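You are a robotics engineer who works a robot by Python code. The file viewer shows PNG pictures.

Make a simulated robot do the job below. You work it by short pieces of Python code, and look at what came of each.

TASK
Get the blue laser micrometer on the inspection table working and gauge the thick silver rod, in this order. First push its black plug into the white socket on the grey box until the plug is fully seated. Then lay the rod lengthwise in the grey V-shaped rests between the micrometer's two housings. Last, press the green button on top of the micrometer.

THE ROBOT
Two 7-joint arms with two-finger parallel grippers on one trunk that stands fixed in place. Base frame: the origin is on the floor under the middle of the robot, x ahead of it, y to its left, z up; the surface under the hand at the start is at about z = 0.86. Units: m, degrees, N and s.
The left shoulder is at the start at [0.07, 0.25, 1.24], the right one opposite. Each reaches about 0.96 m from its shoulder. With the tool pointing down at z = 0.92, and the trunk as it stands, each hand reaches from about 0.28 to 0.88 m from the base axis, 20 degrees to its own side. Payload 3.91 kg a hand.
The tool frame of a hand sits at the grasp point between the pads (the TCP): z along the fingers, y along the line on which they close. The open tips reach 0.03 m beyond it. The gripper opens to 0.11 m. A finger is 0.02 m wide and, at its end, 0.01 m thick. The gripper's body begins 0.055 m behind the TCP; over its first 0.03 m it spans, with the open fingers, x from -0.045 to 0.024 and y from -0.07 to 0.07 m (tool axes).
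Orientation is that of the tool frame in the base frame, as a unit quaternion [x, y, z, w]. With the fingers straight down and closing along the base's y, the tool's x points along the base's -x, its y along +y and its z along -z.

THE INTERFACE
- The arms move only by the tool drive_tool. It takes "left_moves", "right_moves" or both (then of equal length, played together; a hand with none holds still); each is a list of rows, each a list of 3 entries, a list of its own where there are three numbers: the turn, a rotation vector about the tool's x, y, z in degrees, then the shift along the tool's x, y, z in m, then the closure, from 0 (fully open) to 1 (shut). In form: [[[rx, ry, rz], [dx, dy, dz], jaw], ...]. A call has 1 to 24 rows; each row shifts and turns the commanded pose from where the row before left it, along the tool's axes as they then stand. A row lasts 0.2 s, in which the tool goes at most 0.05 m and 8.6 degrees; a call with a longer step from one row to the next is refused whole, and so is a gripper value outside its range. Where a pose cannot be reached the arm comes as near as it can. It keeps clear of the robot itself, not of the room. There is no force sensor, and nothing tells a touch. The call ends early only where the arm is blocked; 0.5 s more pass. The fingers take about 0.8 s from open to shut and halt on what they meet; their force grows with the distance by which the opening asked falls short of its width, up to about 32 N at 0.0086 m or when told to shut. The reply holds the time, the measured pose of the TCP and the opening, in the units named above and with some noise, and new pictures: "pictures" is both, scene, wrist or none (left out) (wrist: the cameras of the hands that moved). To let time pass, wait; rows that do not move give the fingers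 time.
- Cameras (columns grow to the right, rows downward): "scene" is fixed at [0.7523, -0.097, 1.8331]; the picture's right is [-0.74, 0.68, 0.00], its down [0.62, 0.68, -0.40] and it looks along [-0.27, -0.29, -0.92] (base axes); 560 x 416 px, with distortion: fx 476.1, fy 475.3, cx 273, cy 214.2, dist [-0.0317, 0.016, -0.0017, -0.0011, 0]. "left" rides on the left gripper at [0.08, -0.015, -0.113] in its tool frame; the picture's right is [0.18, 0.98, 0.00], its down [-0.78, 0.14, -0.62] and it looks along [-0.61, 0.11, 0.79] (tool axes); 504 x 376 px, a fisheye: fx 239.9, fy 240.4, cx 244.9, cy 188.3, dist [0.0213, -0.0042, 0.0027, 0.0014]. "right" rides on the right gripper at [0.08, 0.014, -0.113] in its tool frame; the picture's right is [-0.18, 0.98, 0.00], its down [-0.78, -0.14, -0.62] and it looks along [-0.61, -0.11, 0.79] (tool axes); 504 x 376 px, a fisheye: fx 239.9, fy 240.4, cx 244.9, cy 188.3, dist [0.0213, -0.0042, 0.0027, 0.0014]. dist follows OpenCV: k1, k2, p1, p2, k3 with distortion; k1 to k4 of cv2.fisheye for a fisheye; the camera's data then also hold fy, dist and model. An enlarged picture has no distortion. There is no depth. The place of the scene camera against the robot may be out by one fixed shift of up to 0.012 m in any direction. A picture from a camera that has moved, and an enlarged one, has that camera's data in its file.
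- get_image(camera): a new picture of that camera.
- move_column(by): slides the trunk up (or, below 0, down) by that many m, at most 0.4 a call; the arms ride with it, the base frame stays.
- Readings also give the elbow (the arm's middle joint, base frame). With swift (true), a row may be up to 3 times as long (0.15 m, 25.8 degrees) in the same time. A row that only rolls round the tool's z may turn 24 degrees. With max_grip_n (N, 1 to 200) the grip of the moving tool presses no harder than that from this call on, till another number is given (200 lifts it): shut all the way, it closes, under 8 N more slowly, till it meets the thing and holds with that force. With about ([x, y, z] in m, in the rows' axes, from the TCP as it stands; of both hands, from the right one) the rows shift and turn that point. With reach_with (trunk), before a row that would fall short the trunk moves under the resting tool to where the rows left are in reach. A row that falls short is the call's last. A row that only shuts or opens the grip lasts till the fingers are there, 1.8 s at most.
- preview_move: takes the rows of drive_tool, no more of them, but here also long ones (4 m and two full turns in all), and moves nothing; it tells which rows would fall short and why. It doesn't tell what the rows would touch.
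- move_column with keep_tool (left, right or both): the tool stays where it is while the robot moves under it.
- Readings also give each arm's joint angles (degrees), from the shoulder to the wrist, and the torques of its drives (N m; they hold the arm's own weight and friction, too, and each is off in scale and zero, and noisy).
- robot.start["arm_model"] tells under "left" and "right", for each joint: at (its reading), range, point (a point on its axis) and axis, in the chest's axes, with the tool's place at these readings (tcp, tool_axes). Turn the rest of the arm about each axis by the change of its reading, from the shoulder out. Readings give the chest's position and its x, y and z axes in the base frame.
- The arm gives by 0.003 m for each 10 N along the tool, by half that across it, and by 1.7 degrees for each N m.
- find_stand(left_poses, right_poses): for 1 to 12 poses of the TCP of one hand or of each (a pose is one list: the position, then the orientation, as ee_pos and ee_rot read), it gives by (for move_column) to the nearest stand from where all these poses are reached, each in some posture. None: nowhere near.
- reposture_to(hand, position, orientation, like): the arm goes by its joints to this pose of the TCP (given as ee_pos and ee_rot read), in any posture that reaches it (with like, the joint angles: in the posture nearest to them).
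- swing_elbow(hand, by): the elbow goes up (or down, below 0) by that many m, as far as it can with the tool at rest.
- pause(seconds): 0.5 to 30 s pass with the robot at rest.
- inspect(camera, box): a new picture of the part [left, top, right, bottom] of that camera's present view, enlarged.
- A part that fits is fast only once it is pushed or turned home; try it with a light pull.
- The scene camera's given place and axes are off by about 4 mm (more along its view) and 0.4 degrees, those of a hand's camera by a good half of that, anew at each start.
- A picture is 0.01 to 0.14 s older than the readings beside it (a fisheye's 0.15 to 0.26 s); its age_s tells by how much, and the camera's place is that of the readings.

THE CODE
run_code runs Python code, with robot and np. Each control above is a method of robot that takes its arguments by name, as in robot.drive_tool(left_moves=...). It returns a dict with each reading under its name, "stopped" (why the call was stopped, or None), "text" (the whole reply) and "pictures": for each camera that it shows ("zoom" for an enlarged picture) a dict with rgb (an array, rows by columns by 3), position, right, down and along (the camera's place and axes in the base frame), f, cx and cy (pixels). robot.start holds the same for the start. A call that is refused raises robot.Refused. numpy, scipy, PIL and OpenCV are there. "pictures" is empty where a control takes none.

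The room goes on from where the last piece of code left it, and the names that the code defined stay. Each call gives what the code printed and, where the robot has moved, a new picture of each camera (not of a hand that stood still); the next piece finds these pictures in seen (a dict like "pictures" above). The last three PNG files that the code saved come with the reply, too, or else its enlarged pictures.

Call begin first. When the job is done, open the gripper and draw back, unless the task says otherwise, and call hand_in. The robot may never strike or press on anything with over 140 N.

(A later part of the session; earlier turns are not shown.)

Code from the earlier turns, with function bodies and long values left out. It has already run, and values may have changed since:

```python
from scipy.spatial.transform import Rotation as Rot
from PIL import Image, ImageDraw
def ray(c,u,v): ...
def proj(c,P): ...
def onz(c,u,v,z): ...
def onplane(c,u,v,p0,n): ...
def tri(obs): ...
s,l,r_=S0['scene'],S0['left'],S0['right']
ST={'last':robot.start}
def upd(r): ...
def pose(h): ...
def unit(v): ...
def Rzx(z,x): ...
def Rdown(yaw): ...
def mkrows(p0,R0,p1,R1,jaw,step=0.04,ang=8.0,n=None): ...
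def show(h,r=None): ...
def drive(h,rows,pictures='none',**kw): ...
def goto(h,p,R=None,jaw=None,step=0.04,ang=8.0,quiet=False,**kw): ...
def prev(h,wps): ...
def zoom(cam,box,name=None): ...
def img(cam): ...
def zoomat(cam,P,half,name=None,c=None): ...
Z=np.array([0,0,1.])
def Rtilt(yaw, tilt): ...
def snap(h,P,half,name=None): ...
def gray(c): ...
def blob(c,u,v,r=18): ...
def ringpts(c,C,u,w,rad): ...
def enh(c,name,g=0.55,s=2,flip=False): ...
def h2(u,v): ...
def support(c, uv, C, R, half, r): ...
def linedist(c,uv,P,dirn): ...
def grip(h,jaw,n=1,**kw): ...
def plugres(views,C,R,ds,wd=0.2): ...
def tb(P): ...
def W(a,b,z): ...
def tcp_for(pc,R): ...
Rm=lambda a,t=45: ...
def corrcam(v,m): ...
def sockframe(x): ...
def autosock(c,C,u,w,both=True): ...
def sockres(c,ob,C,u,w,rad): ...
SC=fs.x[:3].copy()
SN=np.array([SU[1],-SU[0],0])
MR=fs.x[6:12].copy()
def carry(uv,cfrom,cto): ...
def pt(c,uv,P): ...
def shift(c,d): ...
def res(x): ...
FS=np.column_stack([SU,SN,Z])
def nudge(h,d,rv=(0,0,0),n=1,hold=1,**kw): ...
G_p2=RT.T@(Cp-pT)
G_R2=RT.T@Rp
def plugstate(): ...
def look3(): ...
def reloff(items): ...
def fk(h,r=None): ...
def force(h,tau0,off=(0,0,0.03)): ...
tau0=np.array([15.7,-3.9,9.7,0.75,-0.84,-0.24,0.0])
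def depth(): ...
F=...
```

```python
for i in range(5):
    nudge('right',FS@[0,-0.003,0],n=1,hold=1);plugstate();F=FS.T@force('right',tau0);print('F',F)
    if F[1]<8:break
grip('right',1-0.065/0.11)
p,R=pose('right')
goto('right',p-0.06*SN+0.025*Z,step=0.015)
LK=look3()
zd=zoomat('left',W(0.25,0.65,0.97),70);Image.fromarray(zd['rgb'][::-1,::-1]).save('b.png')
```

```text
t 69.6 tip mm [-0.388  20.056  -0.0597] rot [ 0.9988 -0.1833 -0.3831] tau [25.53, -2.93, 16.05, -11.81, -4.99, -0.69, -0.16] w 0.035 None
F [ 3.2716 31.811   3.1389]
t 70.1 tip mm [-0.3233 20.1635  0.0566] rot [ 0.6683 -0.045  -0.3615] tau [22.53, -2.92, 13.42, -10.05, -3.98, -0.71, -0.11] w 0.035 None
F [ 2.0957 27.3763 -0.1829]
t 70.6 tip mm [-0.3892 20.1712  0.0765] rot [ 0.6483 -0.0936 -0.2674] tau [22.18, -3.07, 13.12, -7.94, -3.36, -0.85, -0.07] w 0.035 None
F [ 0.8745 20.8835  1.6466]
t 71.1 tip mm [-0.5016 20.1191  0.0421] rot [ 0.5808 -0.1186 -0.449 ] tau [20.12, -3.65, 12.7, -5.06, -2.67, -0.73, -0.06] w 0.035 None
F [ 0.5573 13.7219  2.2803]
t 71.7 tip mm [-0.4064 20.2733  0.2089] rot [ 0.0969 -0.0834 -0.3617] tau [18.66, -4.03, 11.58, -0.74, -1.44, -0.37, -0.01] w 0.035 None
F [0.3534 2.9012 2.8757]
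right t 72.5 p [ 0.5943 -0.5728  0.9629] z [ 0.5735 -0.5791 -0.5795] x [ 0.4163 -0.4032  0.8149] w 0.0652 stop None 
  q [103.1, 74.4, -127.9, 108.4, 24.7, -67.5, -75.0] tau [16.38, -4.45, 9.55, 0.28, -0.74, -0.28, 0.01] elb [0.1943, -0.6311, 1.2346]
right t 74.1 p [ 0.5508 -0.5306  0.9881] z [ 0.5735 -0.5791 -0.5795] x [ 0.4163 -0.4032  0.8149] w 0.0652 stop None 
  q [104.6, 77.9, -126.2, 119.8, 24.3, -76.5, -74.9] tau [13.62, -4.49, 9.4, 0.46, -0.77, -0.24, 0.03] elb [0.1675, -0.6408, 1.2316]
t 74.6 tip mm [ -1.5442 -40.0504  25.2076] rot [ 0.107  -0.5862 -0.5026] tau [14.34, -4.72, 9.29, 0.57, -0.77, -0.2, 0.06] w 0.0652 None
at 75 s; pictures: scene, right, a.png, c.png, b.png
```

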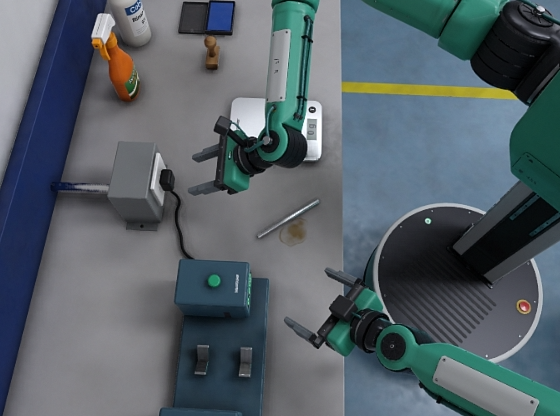

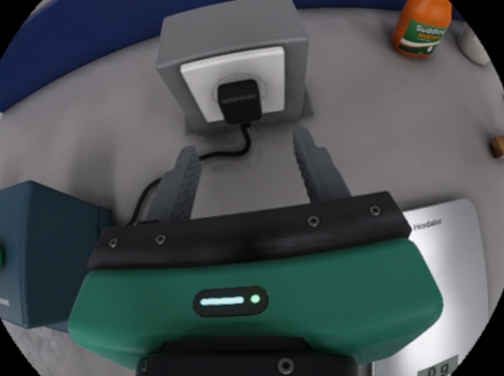

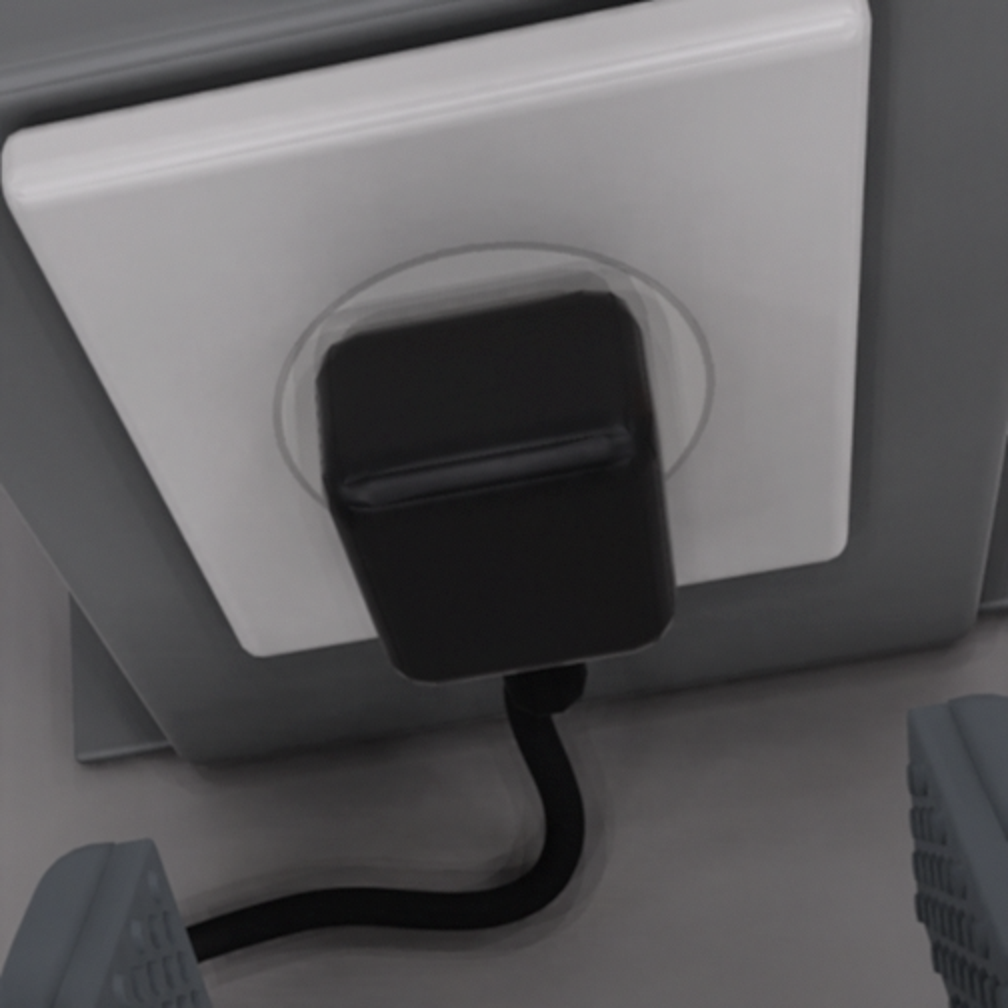

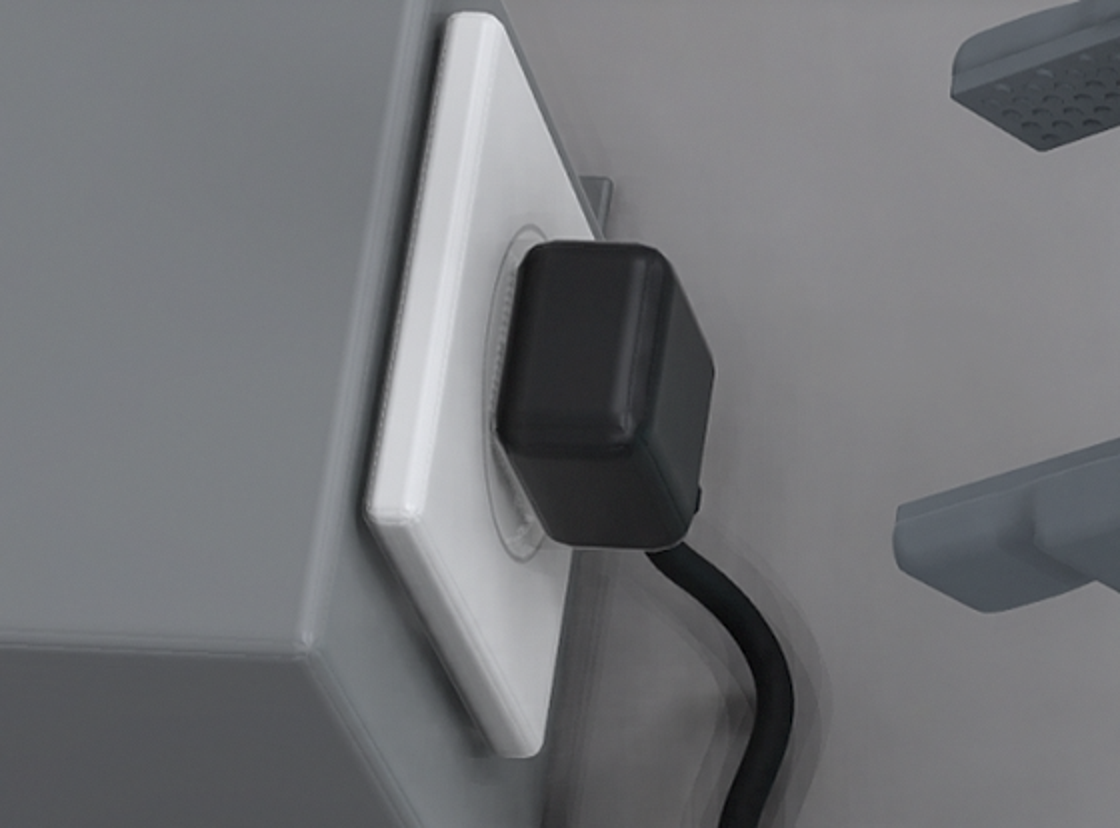

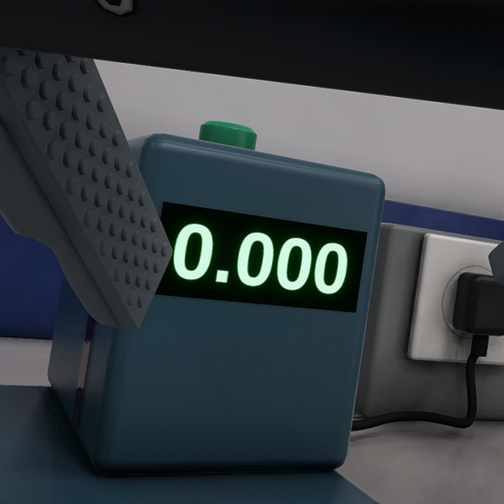

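```python
VC=W(0.38,0.70,0.92)
goto('left',W(0.36,0.50,0.99),Rtilt(-65,50),step=0.025,ang=5)
LV=[snap('left',VC,50)];enh(LV[-1][1],'a.png',0.7)
goto('left',[0.50,0.05,1.12],Rtilt(-65,35),step=0.03,ang=5)
goto('left',[0.45,0.22,1.25],Rtilt(-50,20),step=0.03,ang=5)
RC=np.array([0.451,-0.379,0.866])
Rmid=Rtilt(-30,25)@Rot.from_euler('z',-90,degrees=True).as_matrix()
prev('right',[([0.50,-0.46,1.08],Rmid),([0.45,-0.38,1.02],Rdown(-9)),([0.45,-0.38,0.893],Rdown(-9)),([0.45,-0.38,1.10],Rdown(-9)),(W(0.38,0.70,1.10),Rdown(-45)),(W(0.38,0.70,0.94),Rdown(-45))])
```

```text
left t 75.9 p [ 0.6071 -0.1065  0.9893] z [ 0.3272 -0.691  -0.6445] x [-0.2783  0.5813 -0.7646] w 0.1098 stop None 
  q [106.1, 12.1, -127.9, 98.4, -136.8, 10.6, -112.5] tau [25.14, 2.2, 10.05, -2.89, -0.81, 0.04, 0.12] elb [0.4526, 0.319, 1.3242]
left t 79.4 p [0.5001 0.05   1.1196] z [ 0.2413 -0.5251 -0.8161] x [-0.3435  0.7403 -0.5779] w 0.1098 stop None 
  q [113.1, 41.9, -108.9, 124.5, -88.5, 43.9, -161.1] tau [18.77, -1.46, 10.15, -3.17, -0.7, -0.19, 0.22] elb [0.3584, 0.5017, 1.35]
left t 81.6 p [0.4488 0.2222 1.2496] z [ 0.2231 -0.2627 -0.9387] x [-0.6031  0.7194 -0.3446] w 0.1098 stop None 
  q [132.0, 61.9, -104.4, 126.5, -65.9, 77.4, -165.9] tau [14.01, -7.45, 9.6, -5.57, -0.74, -0.02, 0.22] elb [0.2273, 0.5924, 1.3746]
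every row is in reach
at 82 s; pictures: scene, left, a.png
```

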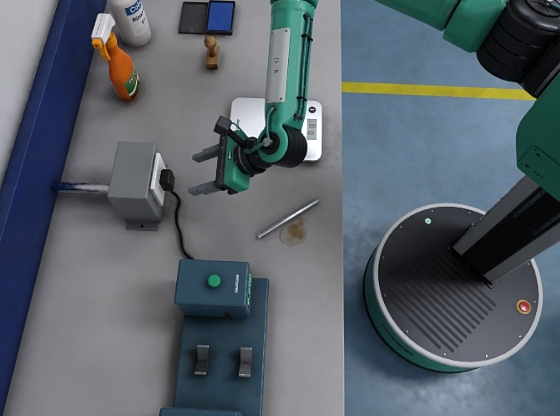

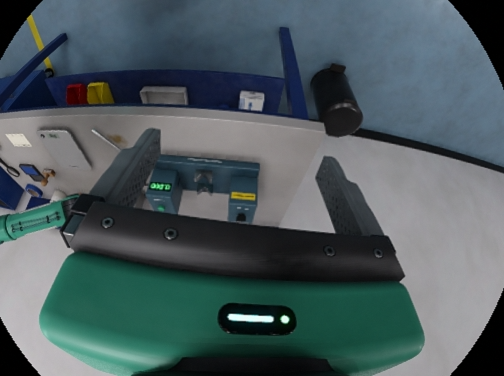

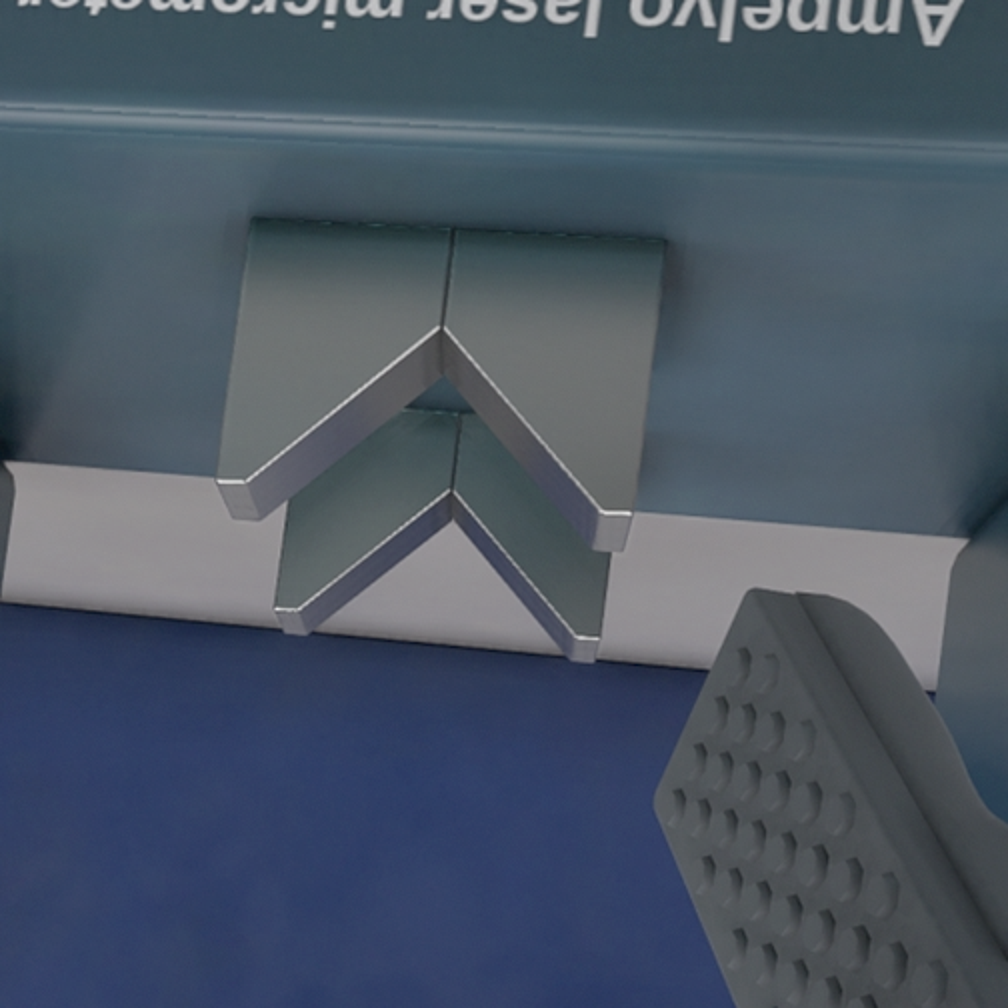

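```python
goto('right',[0.50,-0.46,1.08],Rmid,step=0.03,ang=7)
goto('right',[0.46,-0.38,1.02],Rdown(-9),step=0.03,ang=7)
RV=[snap('right',RC,95)];enh(RV[-1][1],'a.png',0.8)
goto('right',[0.50,-0.34,1.13],Rdown(-25),step=0.03,ang=7)
goto('right',W(0.38,0.66,1.11),Rtilt(-45,10),step=0.03,ang=7)
VV=[snap('right',VC,60)];enh(VV[-1][1],'b.png',0.7)
zsV=zoomat('scene',VC,110);enh(zsV,'c.png',0.7)
```

```text
right t 84.5 p [ 0.4994 -0.459   1.0809] z [ 0.3712 -0.209  -0.9047] x [-0.4975 -0.8674 -0.0037] w 0.0652 stop None 
  q [103.7, 83.5, -102.1, 124.3, 68.2, -82.0, -17.9] tau [12.48, -4.31, 8.95, -1.0, -0.28, 0.04, 0.09] elb [0.1369, -0.6429, 1.2506]
right t 87.2 p [ 0.4603 -0.3797  1.0215] z [ 0.  0. -1.] x [-0.9872  0.1595  0.    ] w 0.0652 stop None 
  q [95.2, 75.3, -101.6, 121.8, 87.6, -83.7, 55.7] tau [13.76, -0.88, 8.86, 0.53, 0.01, -0.04, 0.08] elb [0.1908, -0.6324, 1.2549]
right t 89.8 p [ 0.5005 -0.3442  1.1257] z [-0.0054  0.0032 -1.    ] x [-0.9084  0.418   0.0063] w 0.0652 stop None 
  q [104.0, 66.6, -94.6, 115.7, 98.8, -95.0, 74.0] tau [17.44, -2.9, 9.43, -1.25, -0.08, 0.07, -0.03] elb [0.2421, -0.6081, 1.2836]
right t 92.3 p [ 0.7353 -0.204   1.1108] z [ 0.1239 -0.1271 -0.9841] x [-0.6935  0.6983 -0.1775] w 0.0652 stop None 
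  q [100.1, 28.6, -97.9, 73.2, 88.9, -89.4, 89.3] tau [30.01, -0.39, 9.32, -0.93, -0.25, 0.04, 0.0] elb [0.4291, -0.4262, 1.2995]
at 93 s; pictures: scene, right, a.png, b.png, c.png
```

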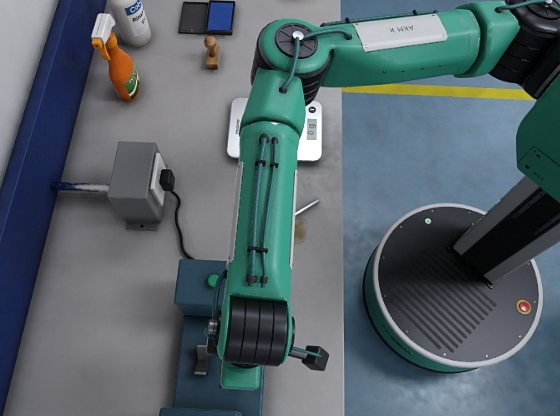

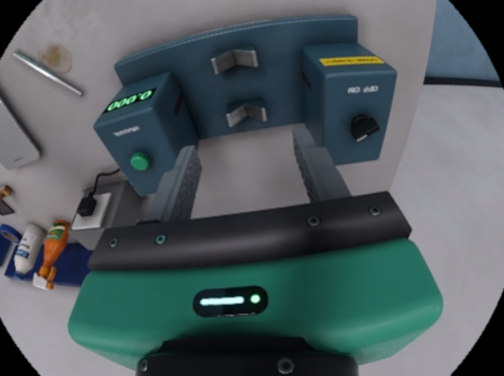

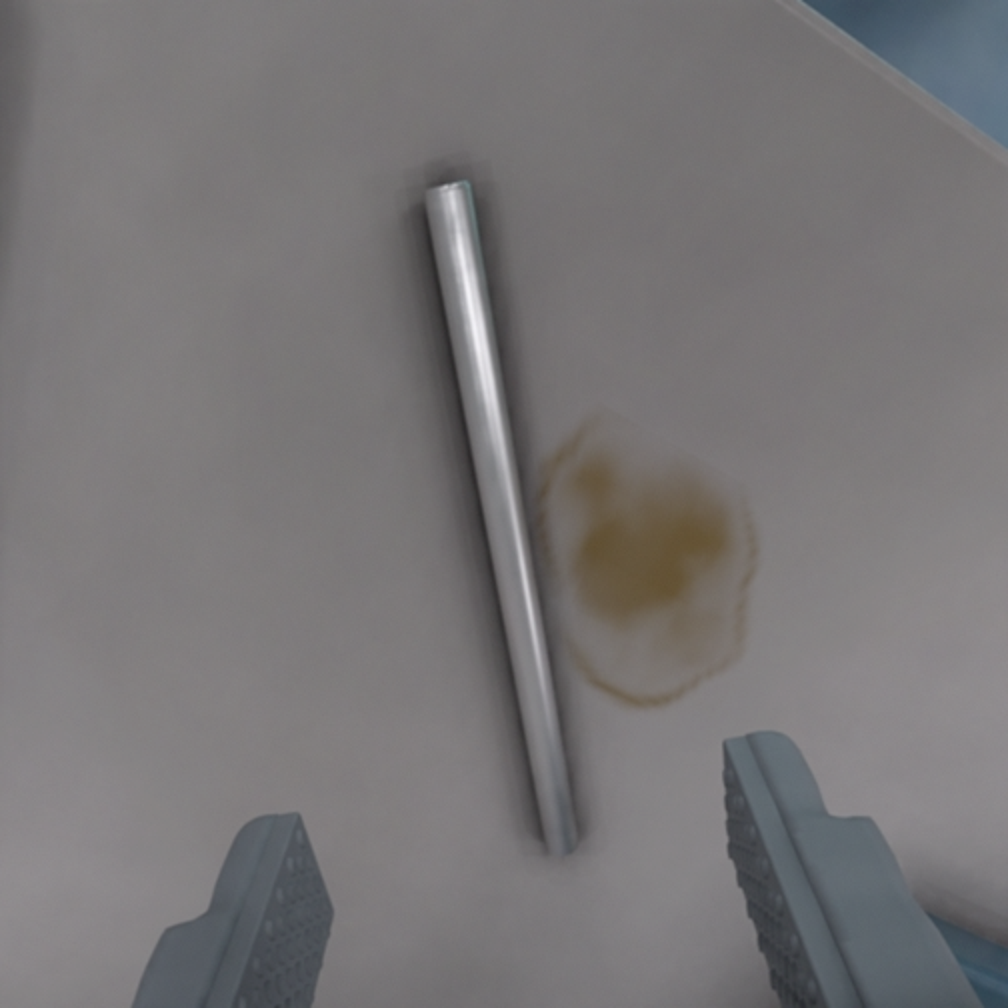

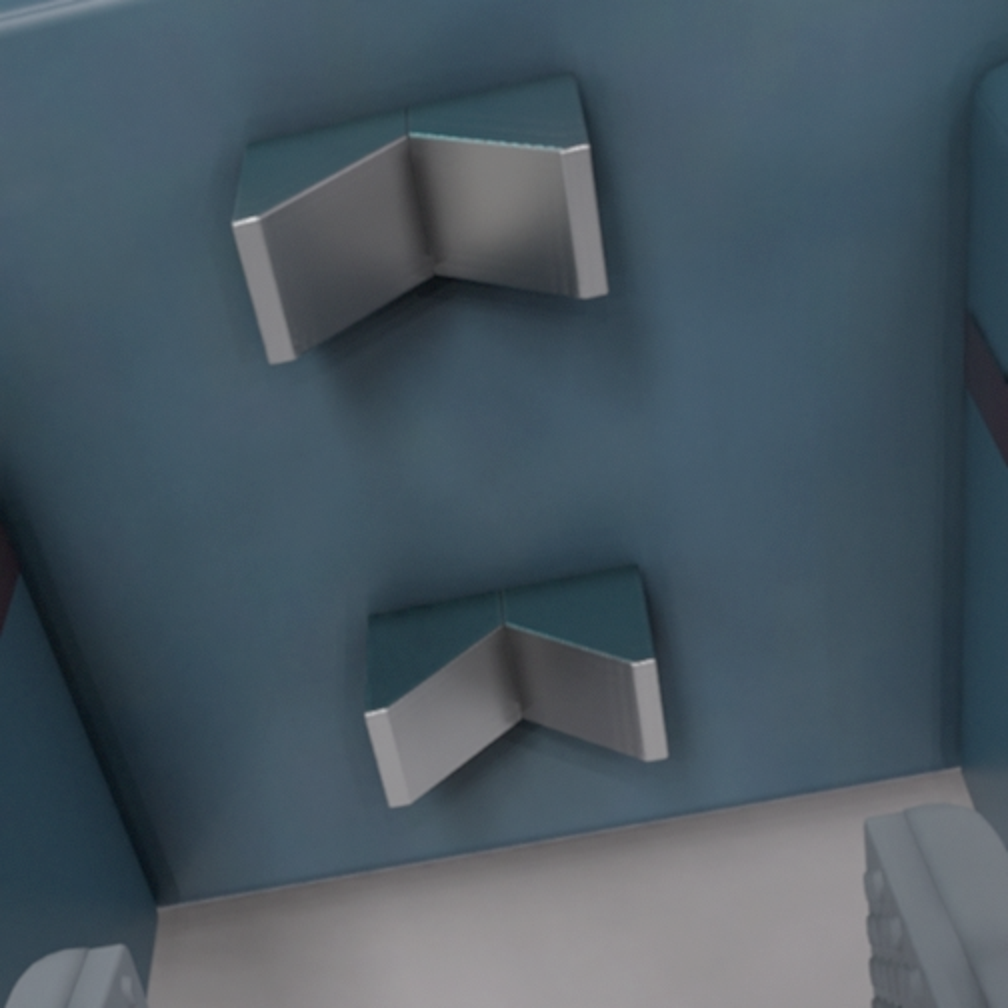

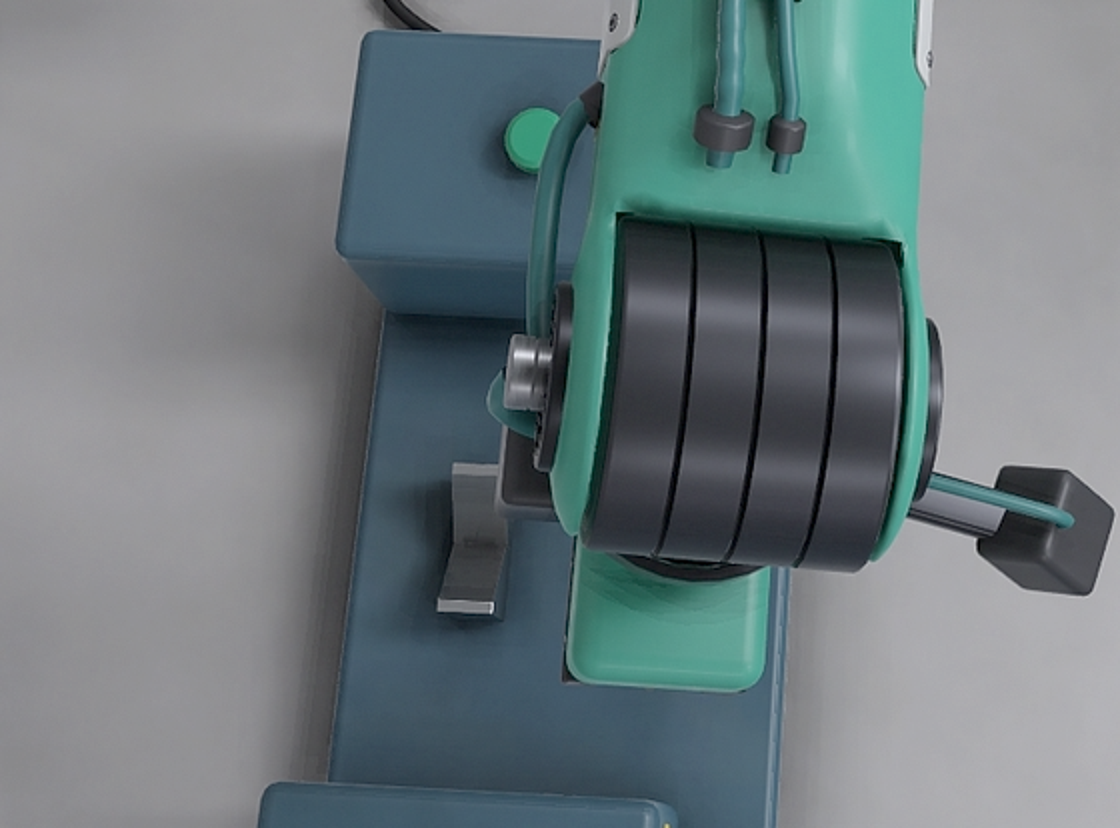

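```python
cA=img('right');vA=(pose('right'),cA)
zk=zoom('right',[320,70,410,160]);Image.fromarray(zk['rgb'][::-1,::-1]).save('a.png')
zb1=(pose('right'),zoom('right',[100,125,180,195]))
goto('right',W(0.36,0.58,1.07),Rtilt(-45,25),step=0.03,ang=7)
VV.append(snap('right',VC,55));enh(VV[-1][1],'b.png',0.7)
cB=img('right');vB=(pose('right'),cB)
im=Image.new('RGB',(1512,1128*2//1))
def big(c):
    a=np.clip(255*(c['rgb'][:230]/255.)**0.7,0,255).astype(np.uint8);return Image.fromarray(a).resize((1512,690),Image.BICUBIC)
im=Image.new('RGB',(1512,1380));im.paste(big(cA),(0,0));im.paste(big(cB),(0,690));im.save('c.png')
```

```text
right t 94.1 p [ 0.6627 -0.1605  1.0704] z [ 0.3037 -0.296  -0.9056] x [-0.6358  0.645  -0.424 ] w 0.0652 stop None 
  q [100.7, 29.0, -104.1, 95.2, 74.8, -88.9, 111.9] tau [25.9, -0.55, 9.85, -1.58, -0.33, -0.14, 0.01] elb [0.4239, -0.4269, 1.3033]
at 95 s; pictures: scene, right, a.png, b.png, c.png
```

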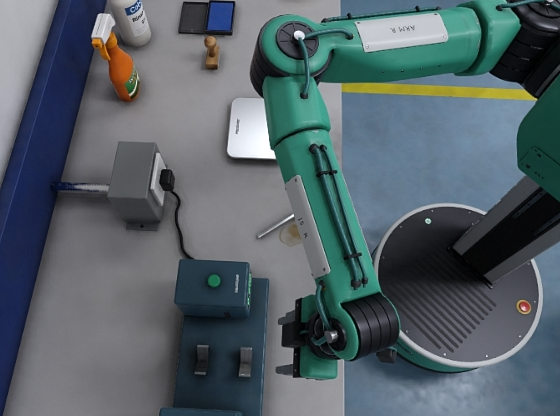

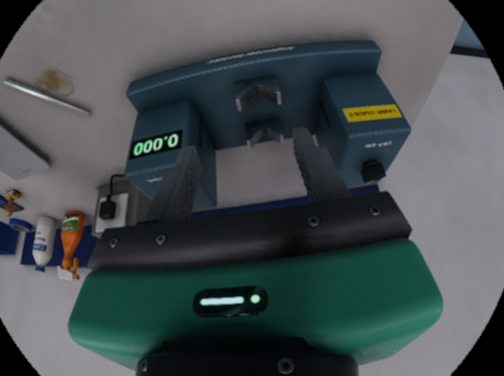

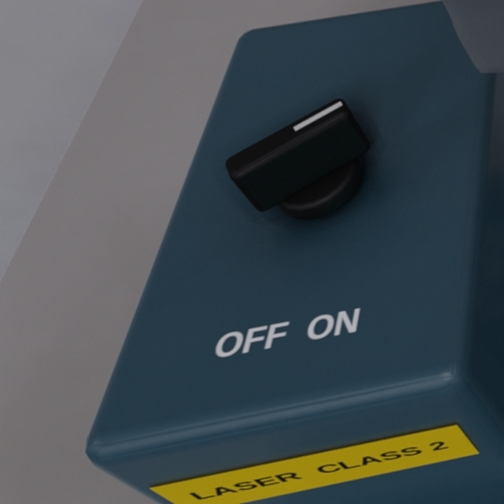

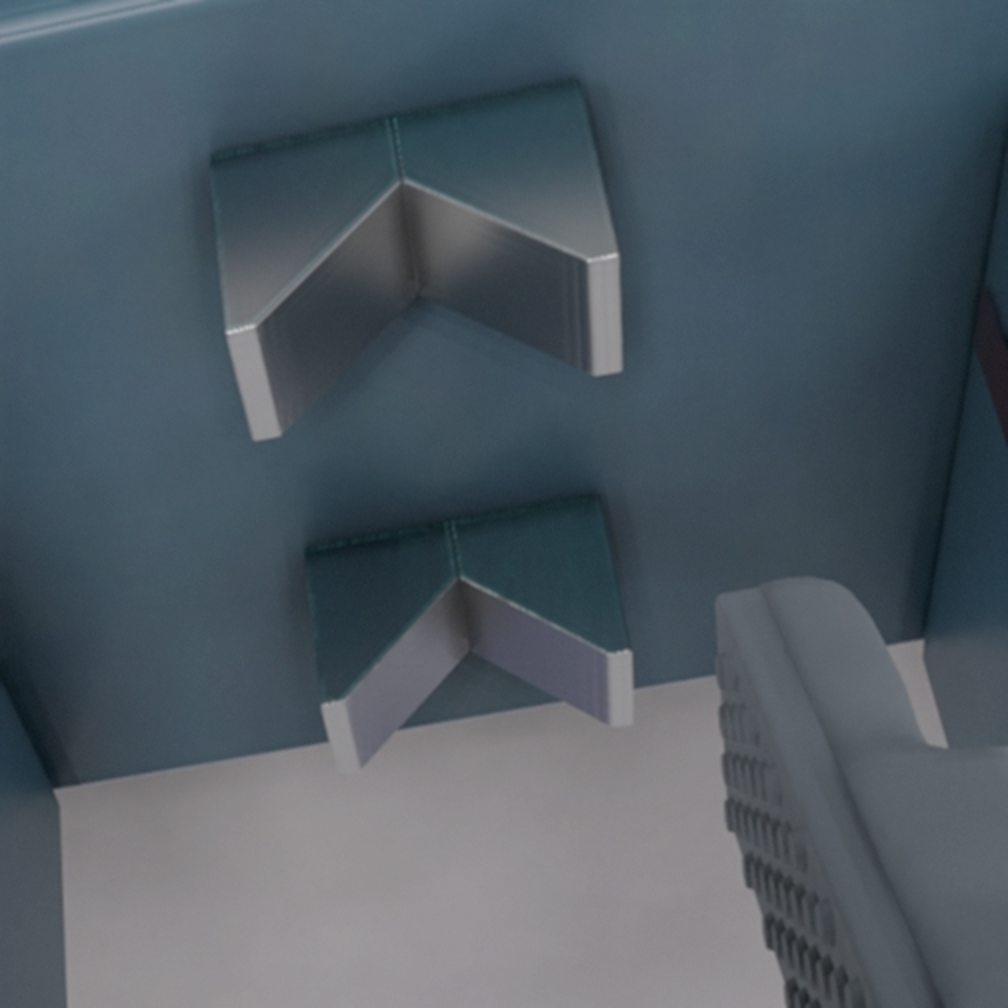

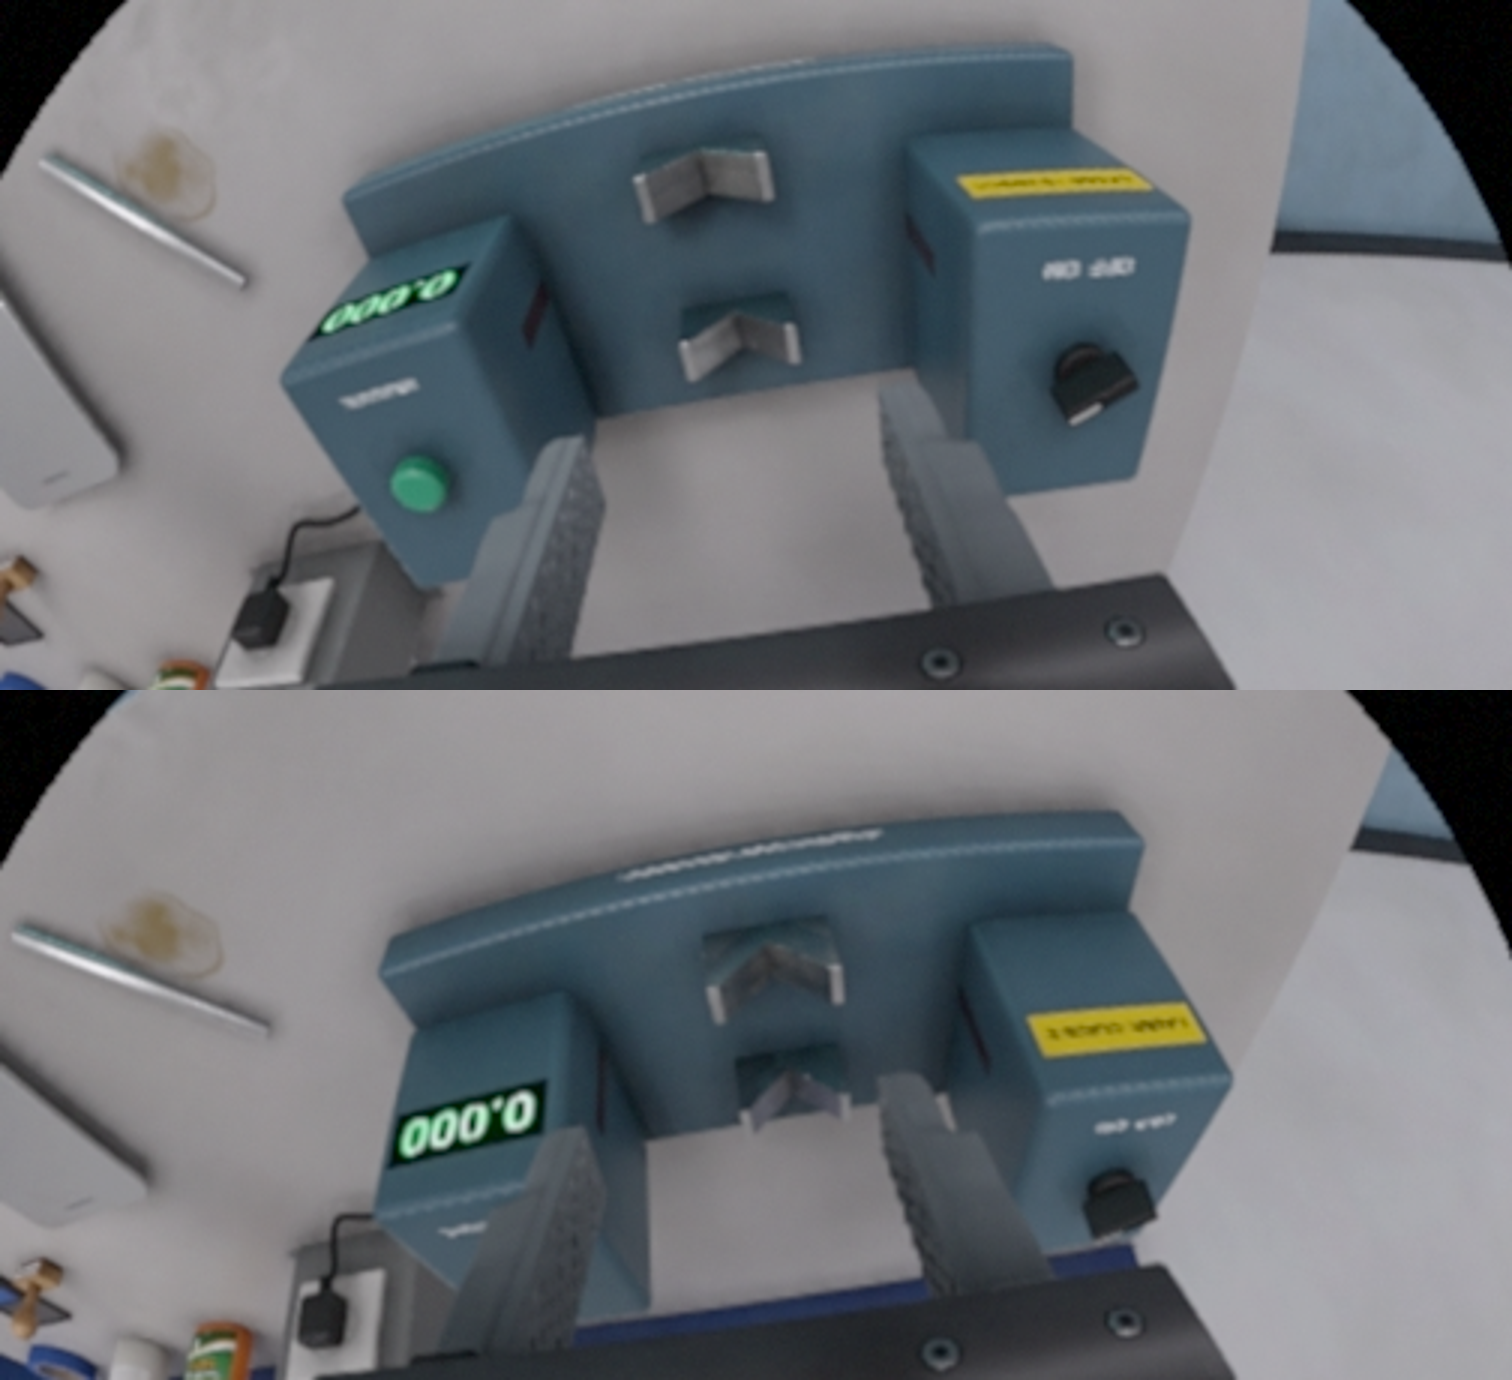

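```python
a,b=corrcam(VV[0],MR),corrcam(VV[1],MR);lv=LV[0][1]
pts={'nV':((409,134),(402,180),(442,327)),'fV':((505,625),(459,577),(452,490)),'nL':((233,222),(227,332),(218,480)),'nR':((589,145),(618,254),(632,513)),'fL':((365,713),(321,704),(275,609)),'fR':((654,659),(631,650),(599,638)),
'nbase':((407,110),(393,118),(453,229)),'nLb':((270,363),(253,440),(232,518)),'nRb':((607,292),(622,371),(625,550)),'fLb':((389,806),(338,772),(284,633)),'fRb':((667,757),(633,722),(594,661))}
VP={}
for k,q in pts.items():
    P,e=tri([(a,*h2(*q[0])),(b,*h2(*q[1]))]);P3,e3=tri([(a,*h2(*q[0])),(b,*h2(*q[1])),(lv,*h2(*q[2]))]);VP[k]=P3;print(k,tb(P),tb(P3),e3)
a,b=corrcam(vA,MR),corrcam(vB,MR)
def h3(u,v,o=0):return (u-1)/3,(v-o-1)/3
for k,q in {'h1 base in':((507,215),(567,992)),'h2 base in':((908,140),(973,921)),'h2 top in':((977,226),(1046,1098)),'h2 top out':((1189,213),(1231,1079)),'h1 top out':((281,380),(376,1215)),'h1 far':((596,418),(647,1141)),'h2 far':((913,369),(949,1096)),'rodA':((44,163),(16,934)),'rodB':((243,281),(267,1030))}.items():
    P,e=tri([(a,*h3(*q[0])),(b,*h3(*q[1],690))]);print(k,tb(P),P,e)
print('btn',tri([(a,*h3(417,486)),(s,214,281)]))
rv=corrcam(RV[0],MR)
for zz in (0.865,0.866,0.867):
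    e0,e1=onz(rv,*h2(448,186),zz),onz(rv,*h2(561,848),zz);print(e0,e1,np.linalg.norm(e1-e0),np.degrees(np.arctan2(*(e1-e0)[1::-1])),np.linalg.norm(onz(rv,*h2(426,196),zz)-onz(rv,*h2(471,189),zz)))
```

```text
nV [0.3752 0.6433 0.9125] [0.375  0.6454 0.908 ] [0.001  0.0014 0.0006]
fV [0.3761 0.7224 0.9117] [0.3758 0.7249 0.9083] [0.0009 0.0011 0.0006]
nL [0.35   0.6435 0.9341] [0.3494 0.6455 0.9301] [0.001  0.0013 0.0007]
nR [0.4005 0.6434 0.9333] [0.4008 0.6451 0.9298] [0.0009 0.0013 0.0005]
fL [0.3507 0.7223 0.9332] [0.3501 0.7244 0.9305] [0.0008 0.0009 0.0006]
fR [0.4013 0.7216 0.9333] [0.4015 0.724  0.9303] [0.0007 0.001  0.0005]
nbase [0.375  0.6436 0.9   ] [0.3748 0.6457 0.8951] [0.0009 0.0013 0.0006]
nLb [0.35   0.6629 0.9336] [0.3493 0.6648 0.9302] [0.0009 0.0011 0.0007]
nRb [0.4006 0.6623 0.9338] [0.4011 0.6644 0.93  ] [0.0009 0.0014 0.0007]
fLb [0.3507 0.7416 0.933 ] [0.3502 0.7436 0.9307] [0.0007 0.0008 0.0006]
fRb [0.4016 0.7414 0.9328] [0.4017 0.7435 0.9303] [0.0007 0.0009 0.0004]
h1 base in [0.2881 0.653  0.907 ] [ 0.6628 -0.2646  0.907 ] [0.0005 0.0005]
h2 base in [0.4622 0.654  0.9011] [ 0.7879 -0.1434  0.9011] [0.0003 0.0003]
h2 top in [0.4614 0.6559 0.9969] [ 0.7886 -0.1453  0.9969] [0.0008 0.0008]
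h2 top out [0.5382 0.6532 0.9989] [ 0.8417 -0.0896  0.9989] [0.0013 0.0013]
h1 top out [0.2114 0.658  0.999 ] [ 0.6116 -0.3218  0.999 ] [0.0002 0.0002]
h1 far [0.2919 0.7758 0.8991] [ 0.7516 -0.3497  0.8991] [0. 0.]
h2 far [0.461  0.7756 0.8998] [ 0.8722 -0.2311  0.8998] [0.0002 0.0002]
rodA [0.02   0.5265 0.8711] [ 0.3829 -0.3619  0.8711] [0.0004 0.0004]
rodB [0.1149 0.6487 0.8726] [ 0.5362 -0.3828  0.8726] [0.0003 0.0003]
btn (array([ 0.6771, -0.3351,  1.0096]), array([0.0005, 0.0005]))
[ 0.3775 -0.3657  0.865 ] [ 0.5349 -0.3919  0.865 ] 0.15960023009061095 -9.442789078543314 0.009518040374404301
[ 0.3775 -0.3657  0.866 ] [ 0.5344 -0.3918  0.866 ] 0.15900890794934947 -9.442789078543319 0.009482775838685186
[ 0.3775 -0.3656  0.867 ] [ 0.5338 -0.3916  0.867 ] 0.15841758580808804 -9.442789078543301 0.009447511302966139
at 95 s; pictures: none, as the robot has not moved
```

```python
RC=np.array([0.4562,-0.3788,0.865]);RY=-9.44
goto('right',[0.52,-0.30,1.10],Rdown(-25),step=0.03,ang=6)
goto('right',[RC[0],RC[1],1.0],Rdown(RY),jaw=1-0.045/0.11,step=0.03,ang=6)
goto('right',[RC[0],RC[1],0.915],Rdown(RY),step=0.02)
RV.append(snap('right',RC,125));enh(RV[-1][1],'a.png',0.8)
rv=corrcam(RV[-1],MR);im=Image.open('a.png');d=ImageDraw.Draw(im);dr=np.array([np.cos(np.radians(RY)),np.sin(np.radians(RY)),0])
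for t in(-0.08,-0.04,0,0.04,0.08):
    q=proj(rv,RC+t*dr)*2+0.5;d.ellipse([q[0]-3,q[1]-3,q[0]+3,q[1]+3],fill='red')
im.save('a.png');show('right')
```

```text
right t 96.6 p [ 0.5205 -0.3016  1.1027] z [ 0.0035 -0.0028 -1.    ] x [-0.9092  0.4162 -0.0043] w 0.0652 stop None 
  q [103.7, 60.4, -98.3, 114.3, 97.4, -90.3, 78.2] tau [19.36, -2.74, 9.27, -1.23, 0.11, -0.06, 0.09] elb [0.2805, -0.5899, 1.2911]
right t 98.2 p [ 0.4537 -0.3808  0.9978] z [-0.002   0.0002 -1.    ] x [-0.9859  0.1673  0.002 ] w 0.045 stop None 
  q [93.7, 75.8, -102.6, 122.5, 86.0, -81.9, 56.4] tau [14.83, -1.58, 9.04, 0.42, 0.14, -0.03, 0.06] elb [0.1839, -0.6334, 1.2467]
right t 99.7 p [ 0.4586 -0.3783  0.9159] z [-0.004   0.0003 -1.    ] x [-0.9859  0.1673  0.004 ] w 0.045 stop None 
  q [84.9, 72.5, -106.6, 118.5, 78.0, -72.0, 57.8] tau [15.23, 2.33, 8.67, 1.54, -0.07, 0.11, 0.11] elb [0.2059, -0.6271, 1.227]
right t 100.2 p [ 0.4584 -0.3783  0.9159] z [-0.004   0.0003 -1.    ] x [-0.9859  0.1673  0.004 ] w 0.045 stop None 
  q [84.9, 72.5, -106.6, 118.5, 78.0, -72.0, 57.8] tau [16.14, 2.16, 8.75, 1.66, -0.02, 0.04, 0.02] elb [0.2059, -0.6271, 1.227]
at 100 s; pictures: scene, right, a.png
```

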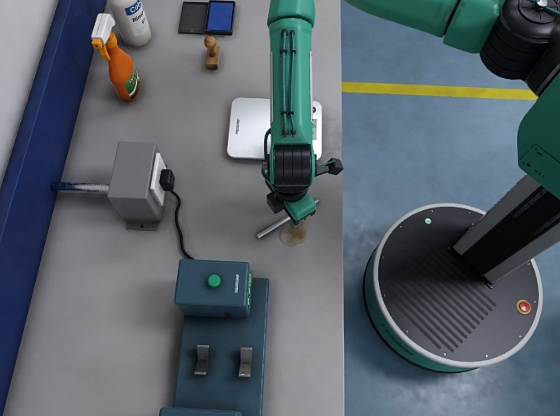

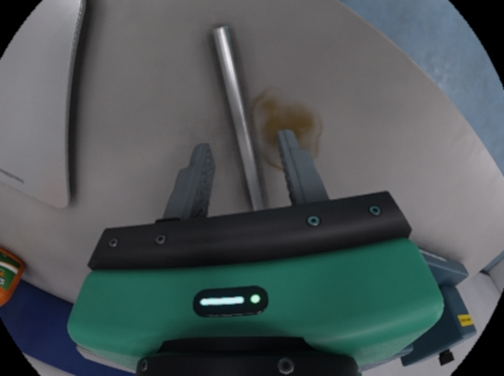

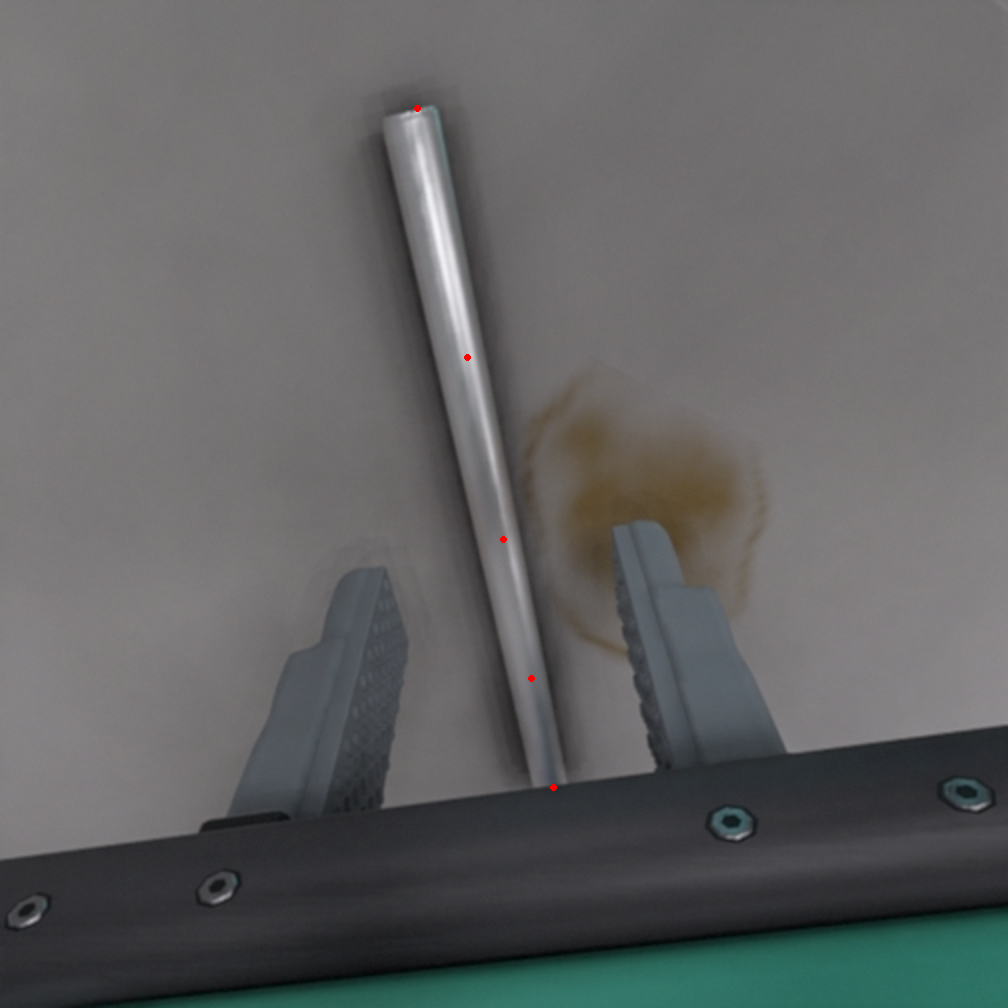

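```python
RC2=RC+np.array([0.0,-0.0007,0])
goto('right',[RC2[0],RC2[1],0.898],Rdown(RY),step=0.008)
upd(robot.pause(seconds=0.5));t0=np.array(ST['last']['right_joint torques'])
p,R=pose('right');nudge('right',np.array([RC2[0],RC2[1],0.892])-p,n=2,hold=2);show('right');print(force('right',t0))
grip('right',1.0,max_grip_n=25)
vg=snap('right',RC,70);enh(vg[1],'b.png',0.8);show('right')
PGR=pose('right')
nudge('right',[0,0,0.04],n=5,hold=1);show('right')
RV.append(snap('right',RC+0.04*Z,125));enh(RV[-1][1],'a.png',0.8)
```

```text
right t 101.0 p [ 0.455  -0.379   0.8983] z [-0.004   0.0003 -1.    ] x [-0.9859  0.1673  0.004 ] w 0.045 stop None 
  q [82.9, 72.1, -107.3, 117.8, 76.4, -70.1, 58.1] tau [15.38, 1.61, 8.24, 1.43, -0.02, 0.08, -0.02] elb [0.2116, -0.6256, 1.2184]
right t 102.4 p [ 0.456  -0.3796  0.8916] z [-0.004   0.0003 -1.    ] x [-0.9859  0.1673  0.004 ] w 0.045 stop None 
  q [82.3, 71.8, -107.4, 117.3, 75.9, -69.4, 58.0] tau [16.01, 2.5, 8.77, 2.22, 0.07, -0.1, 0.04] elb [0.2097, -0.624, 1.2193]
[-0.9167  0.2903  0.7745]
right t 104.3 p [ 0.4574 -0.38    0.8927] z [-0.0022 -0.0018 -1.    ] x [-0.9859  0.1673  0.0018] w 0.0088 stop None 
  q [82.2, 71.7, -107.3, 117.3, 75.7, -69.5, 58.2] tau [15.59, 1.57, 8.6, 1.75, 0.19, 0.14, 0.04] elb [0.2097, -0.624, 1.2193]
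right t 104.8 p [ 0.4571 -0.3801  0.8927] z [-0.0022 -0.0018 -1.    ] x [-0.9859  0.1673  0.0018] w 0.0088 stop None 
  q [82.2, 71.8, -107.3, 117.3, 75.7, -69.5, 58.2] tau [15.16, 1.75, 8.76, 1.43, 0.03, 0.02, 0.02] elb [0.2097, -0.624, 1.2193]
right t 106.5 p [ 0.4565 -0.3795  0.933 ] z [-0.0023 -0.0038 -1.    ] x [-0.9862  0.1654  0.0017] w 0.0088 stop None 
  q [85.1, 73.6, -104.4, 119.7, 78.8, -74.3, 57.4] tau [16.25, 1.59, 9.17, 1.53, 0.11, -0.12, -0.07] elb [0.2005, -0.6302, 1.2283]
at 107 s; pictures: scene, right, b.png, a.png
```

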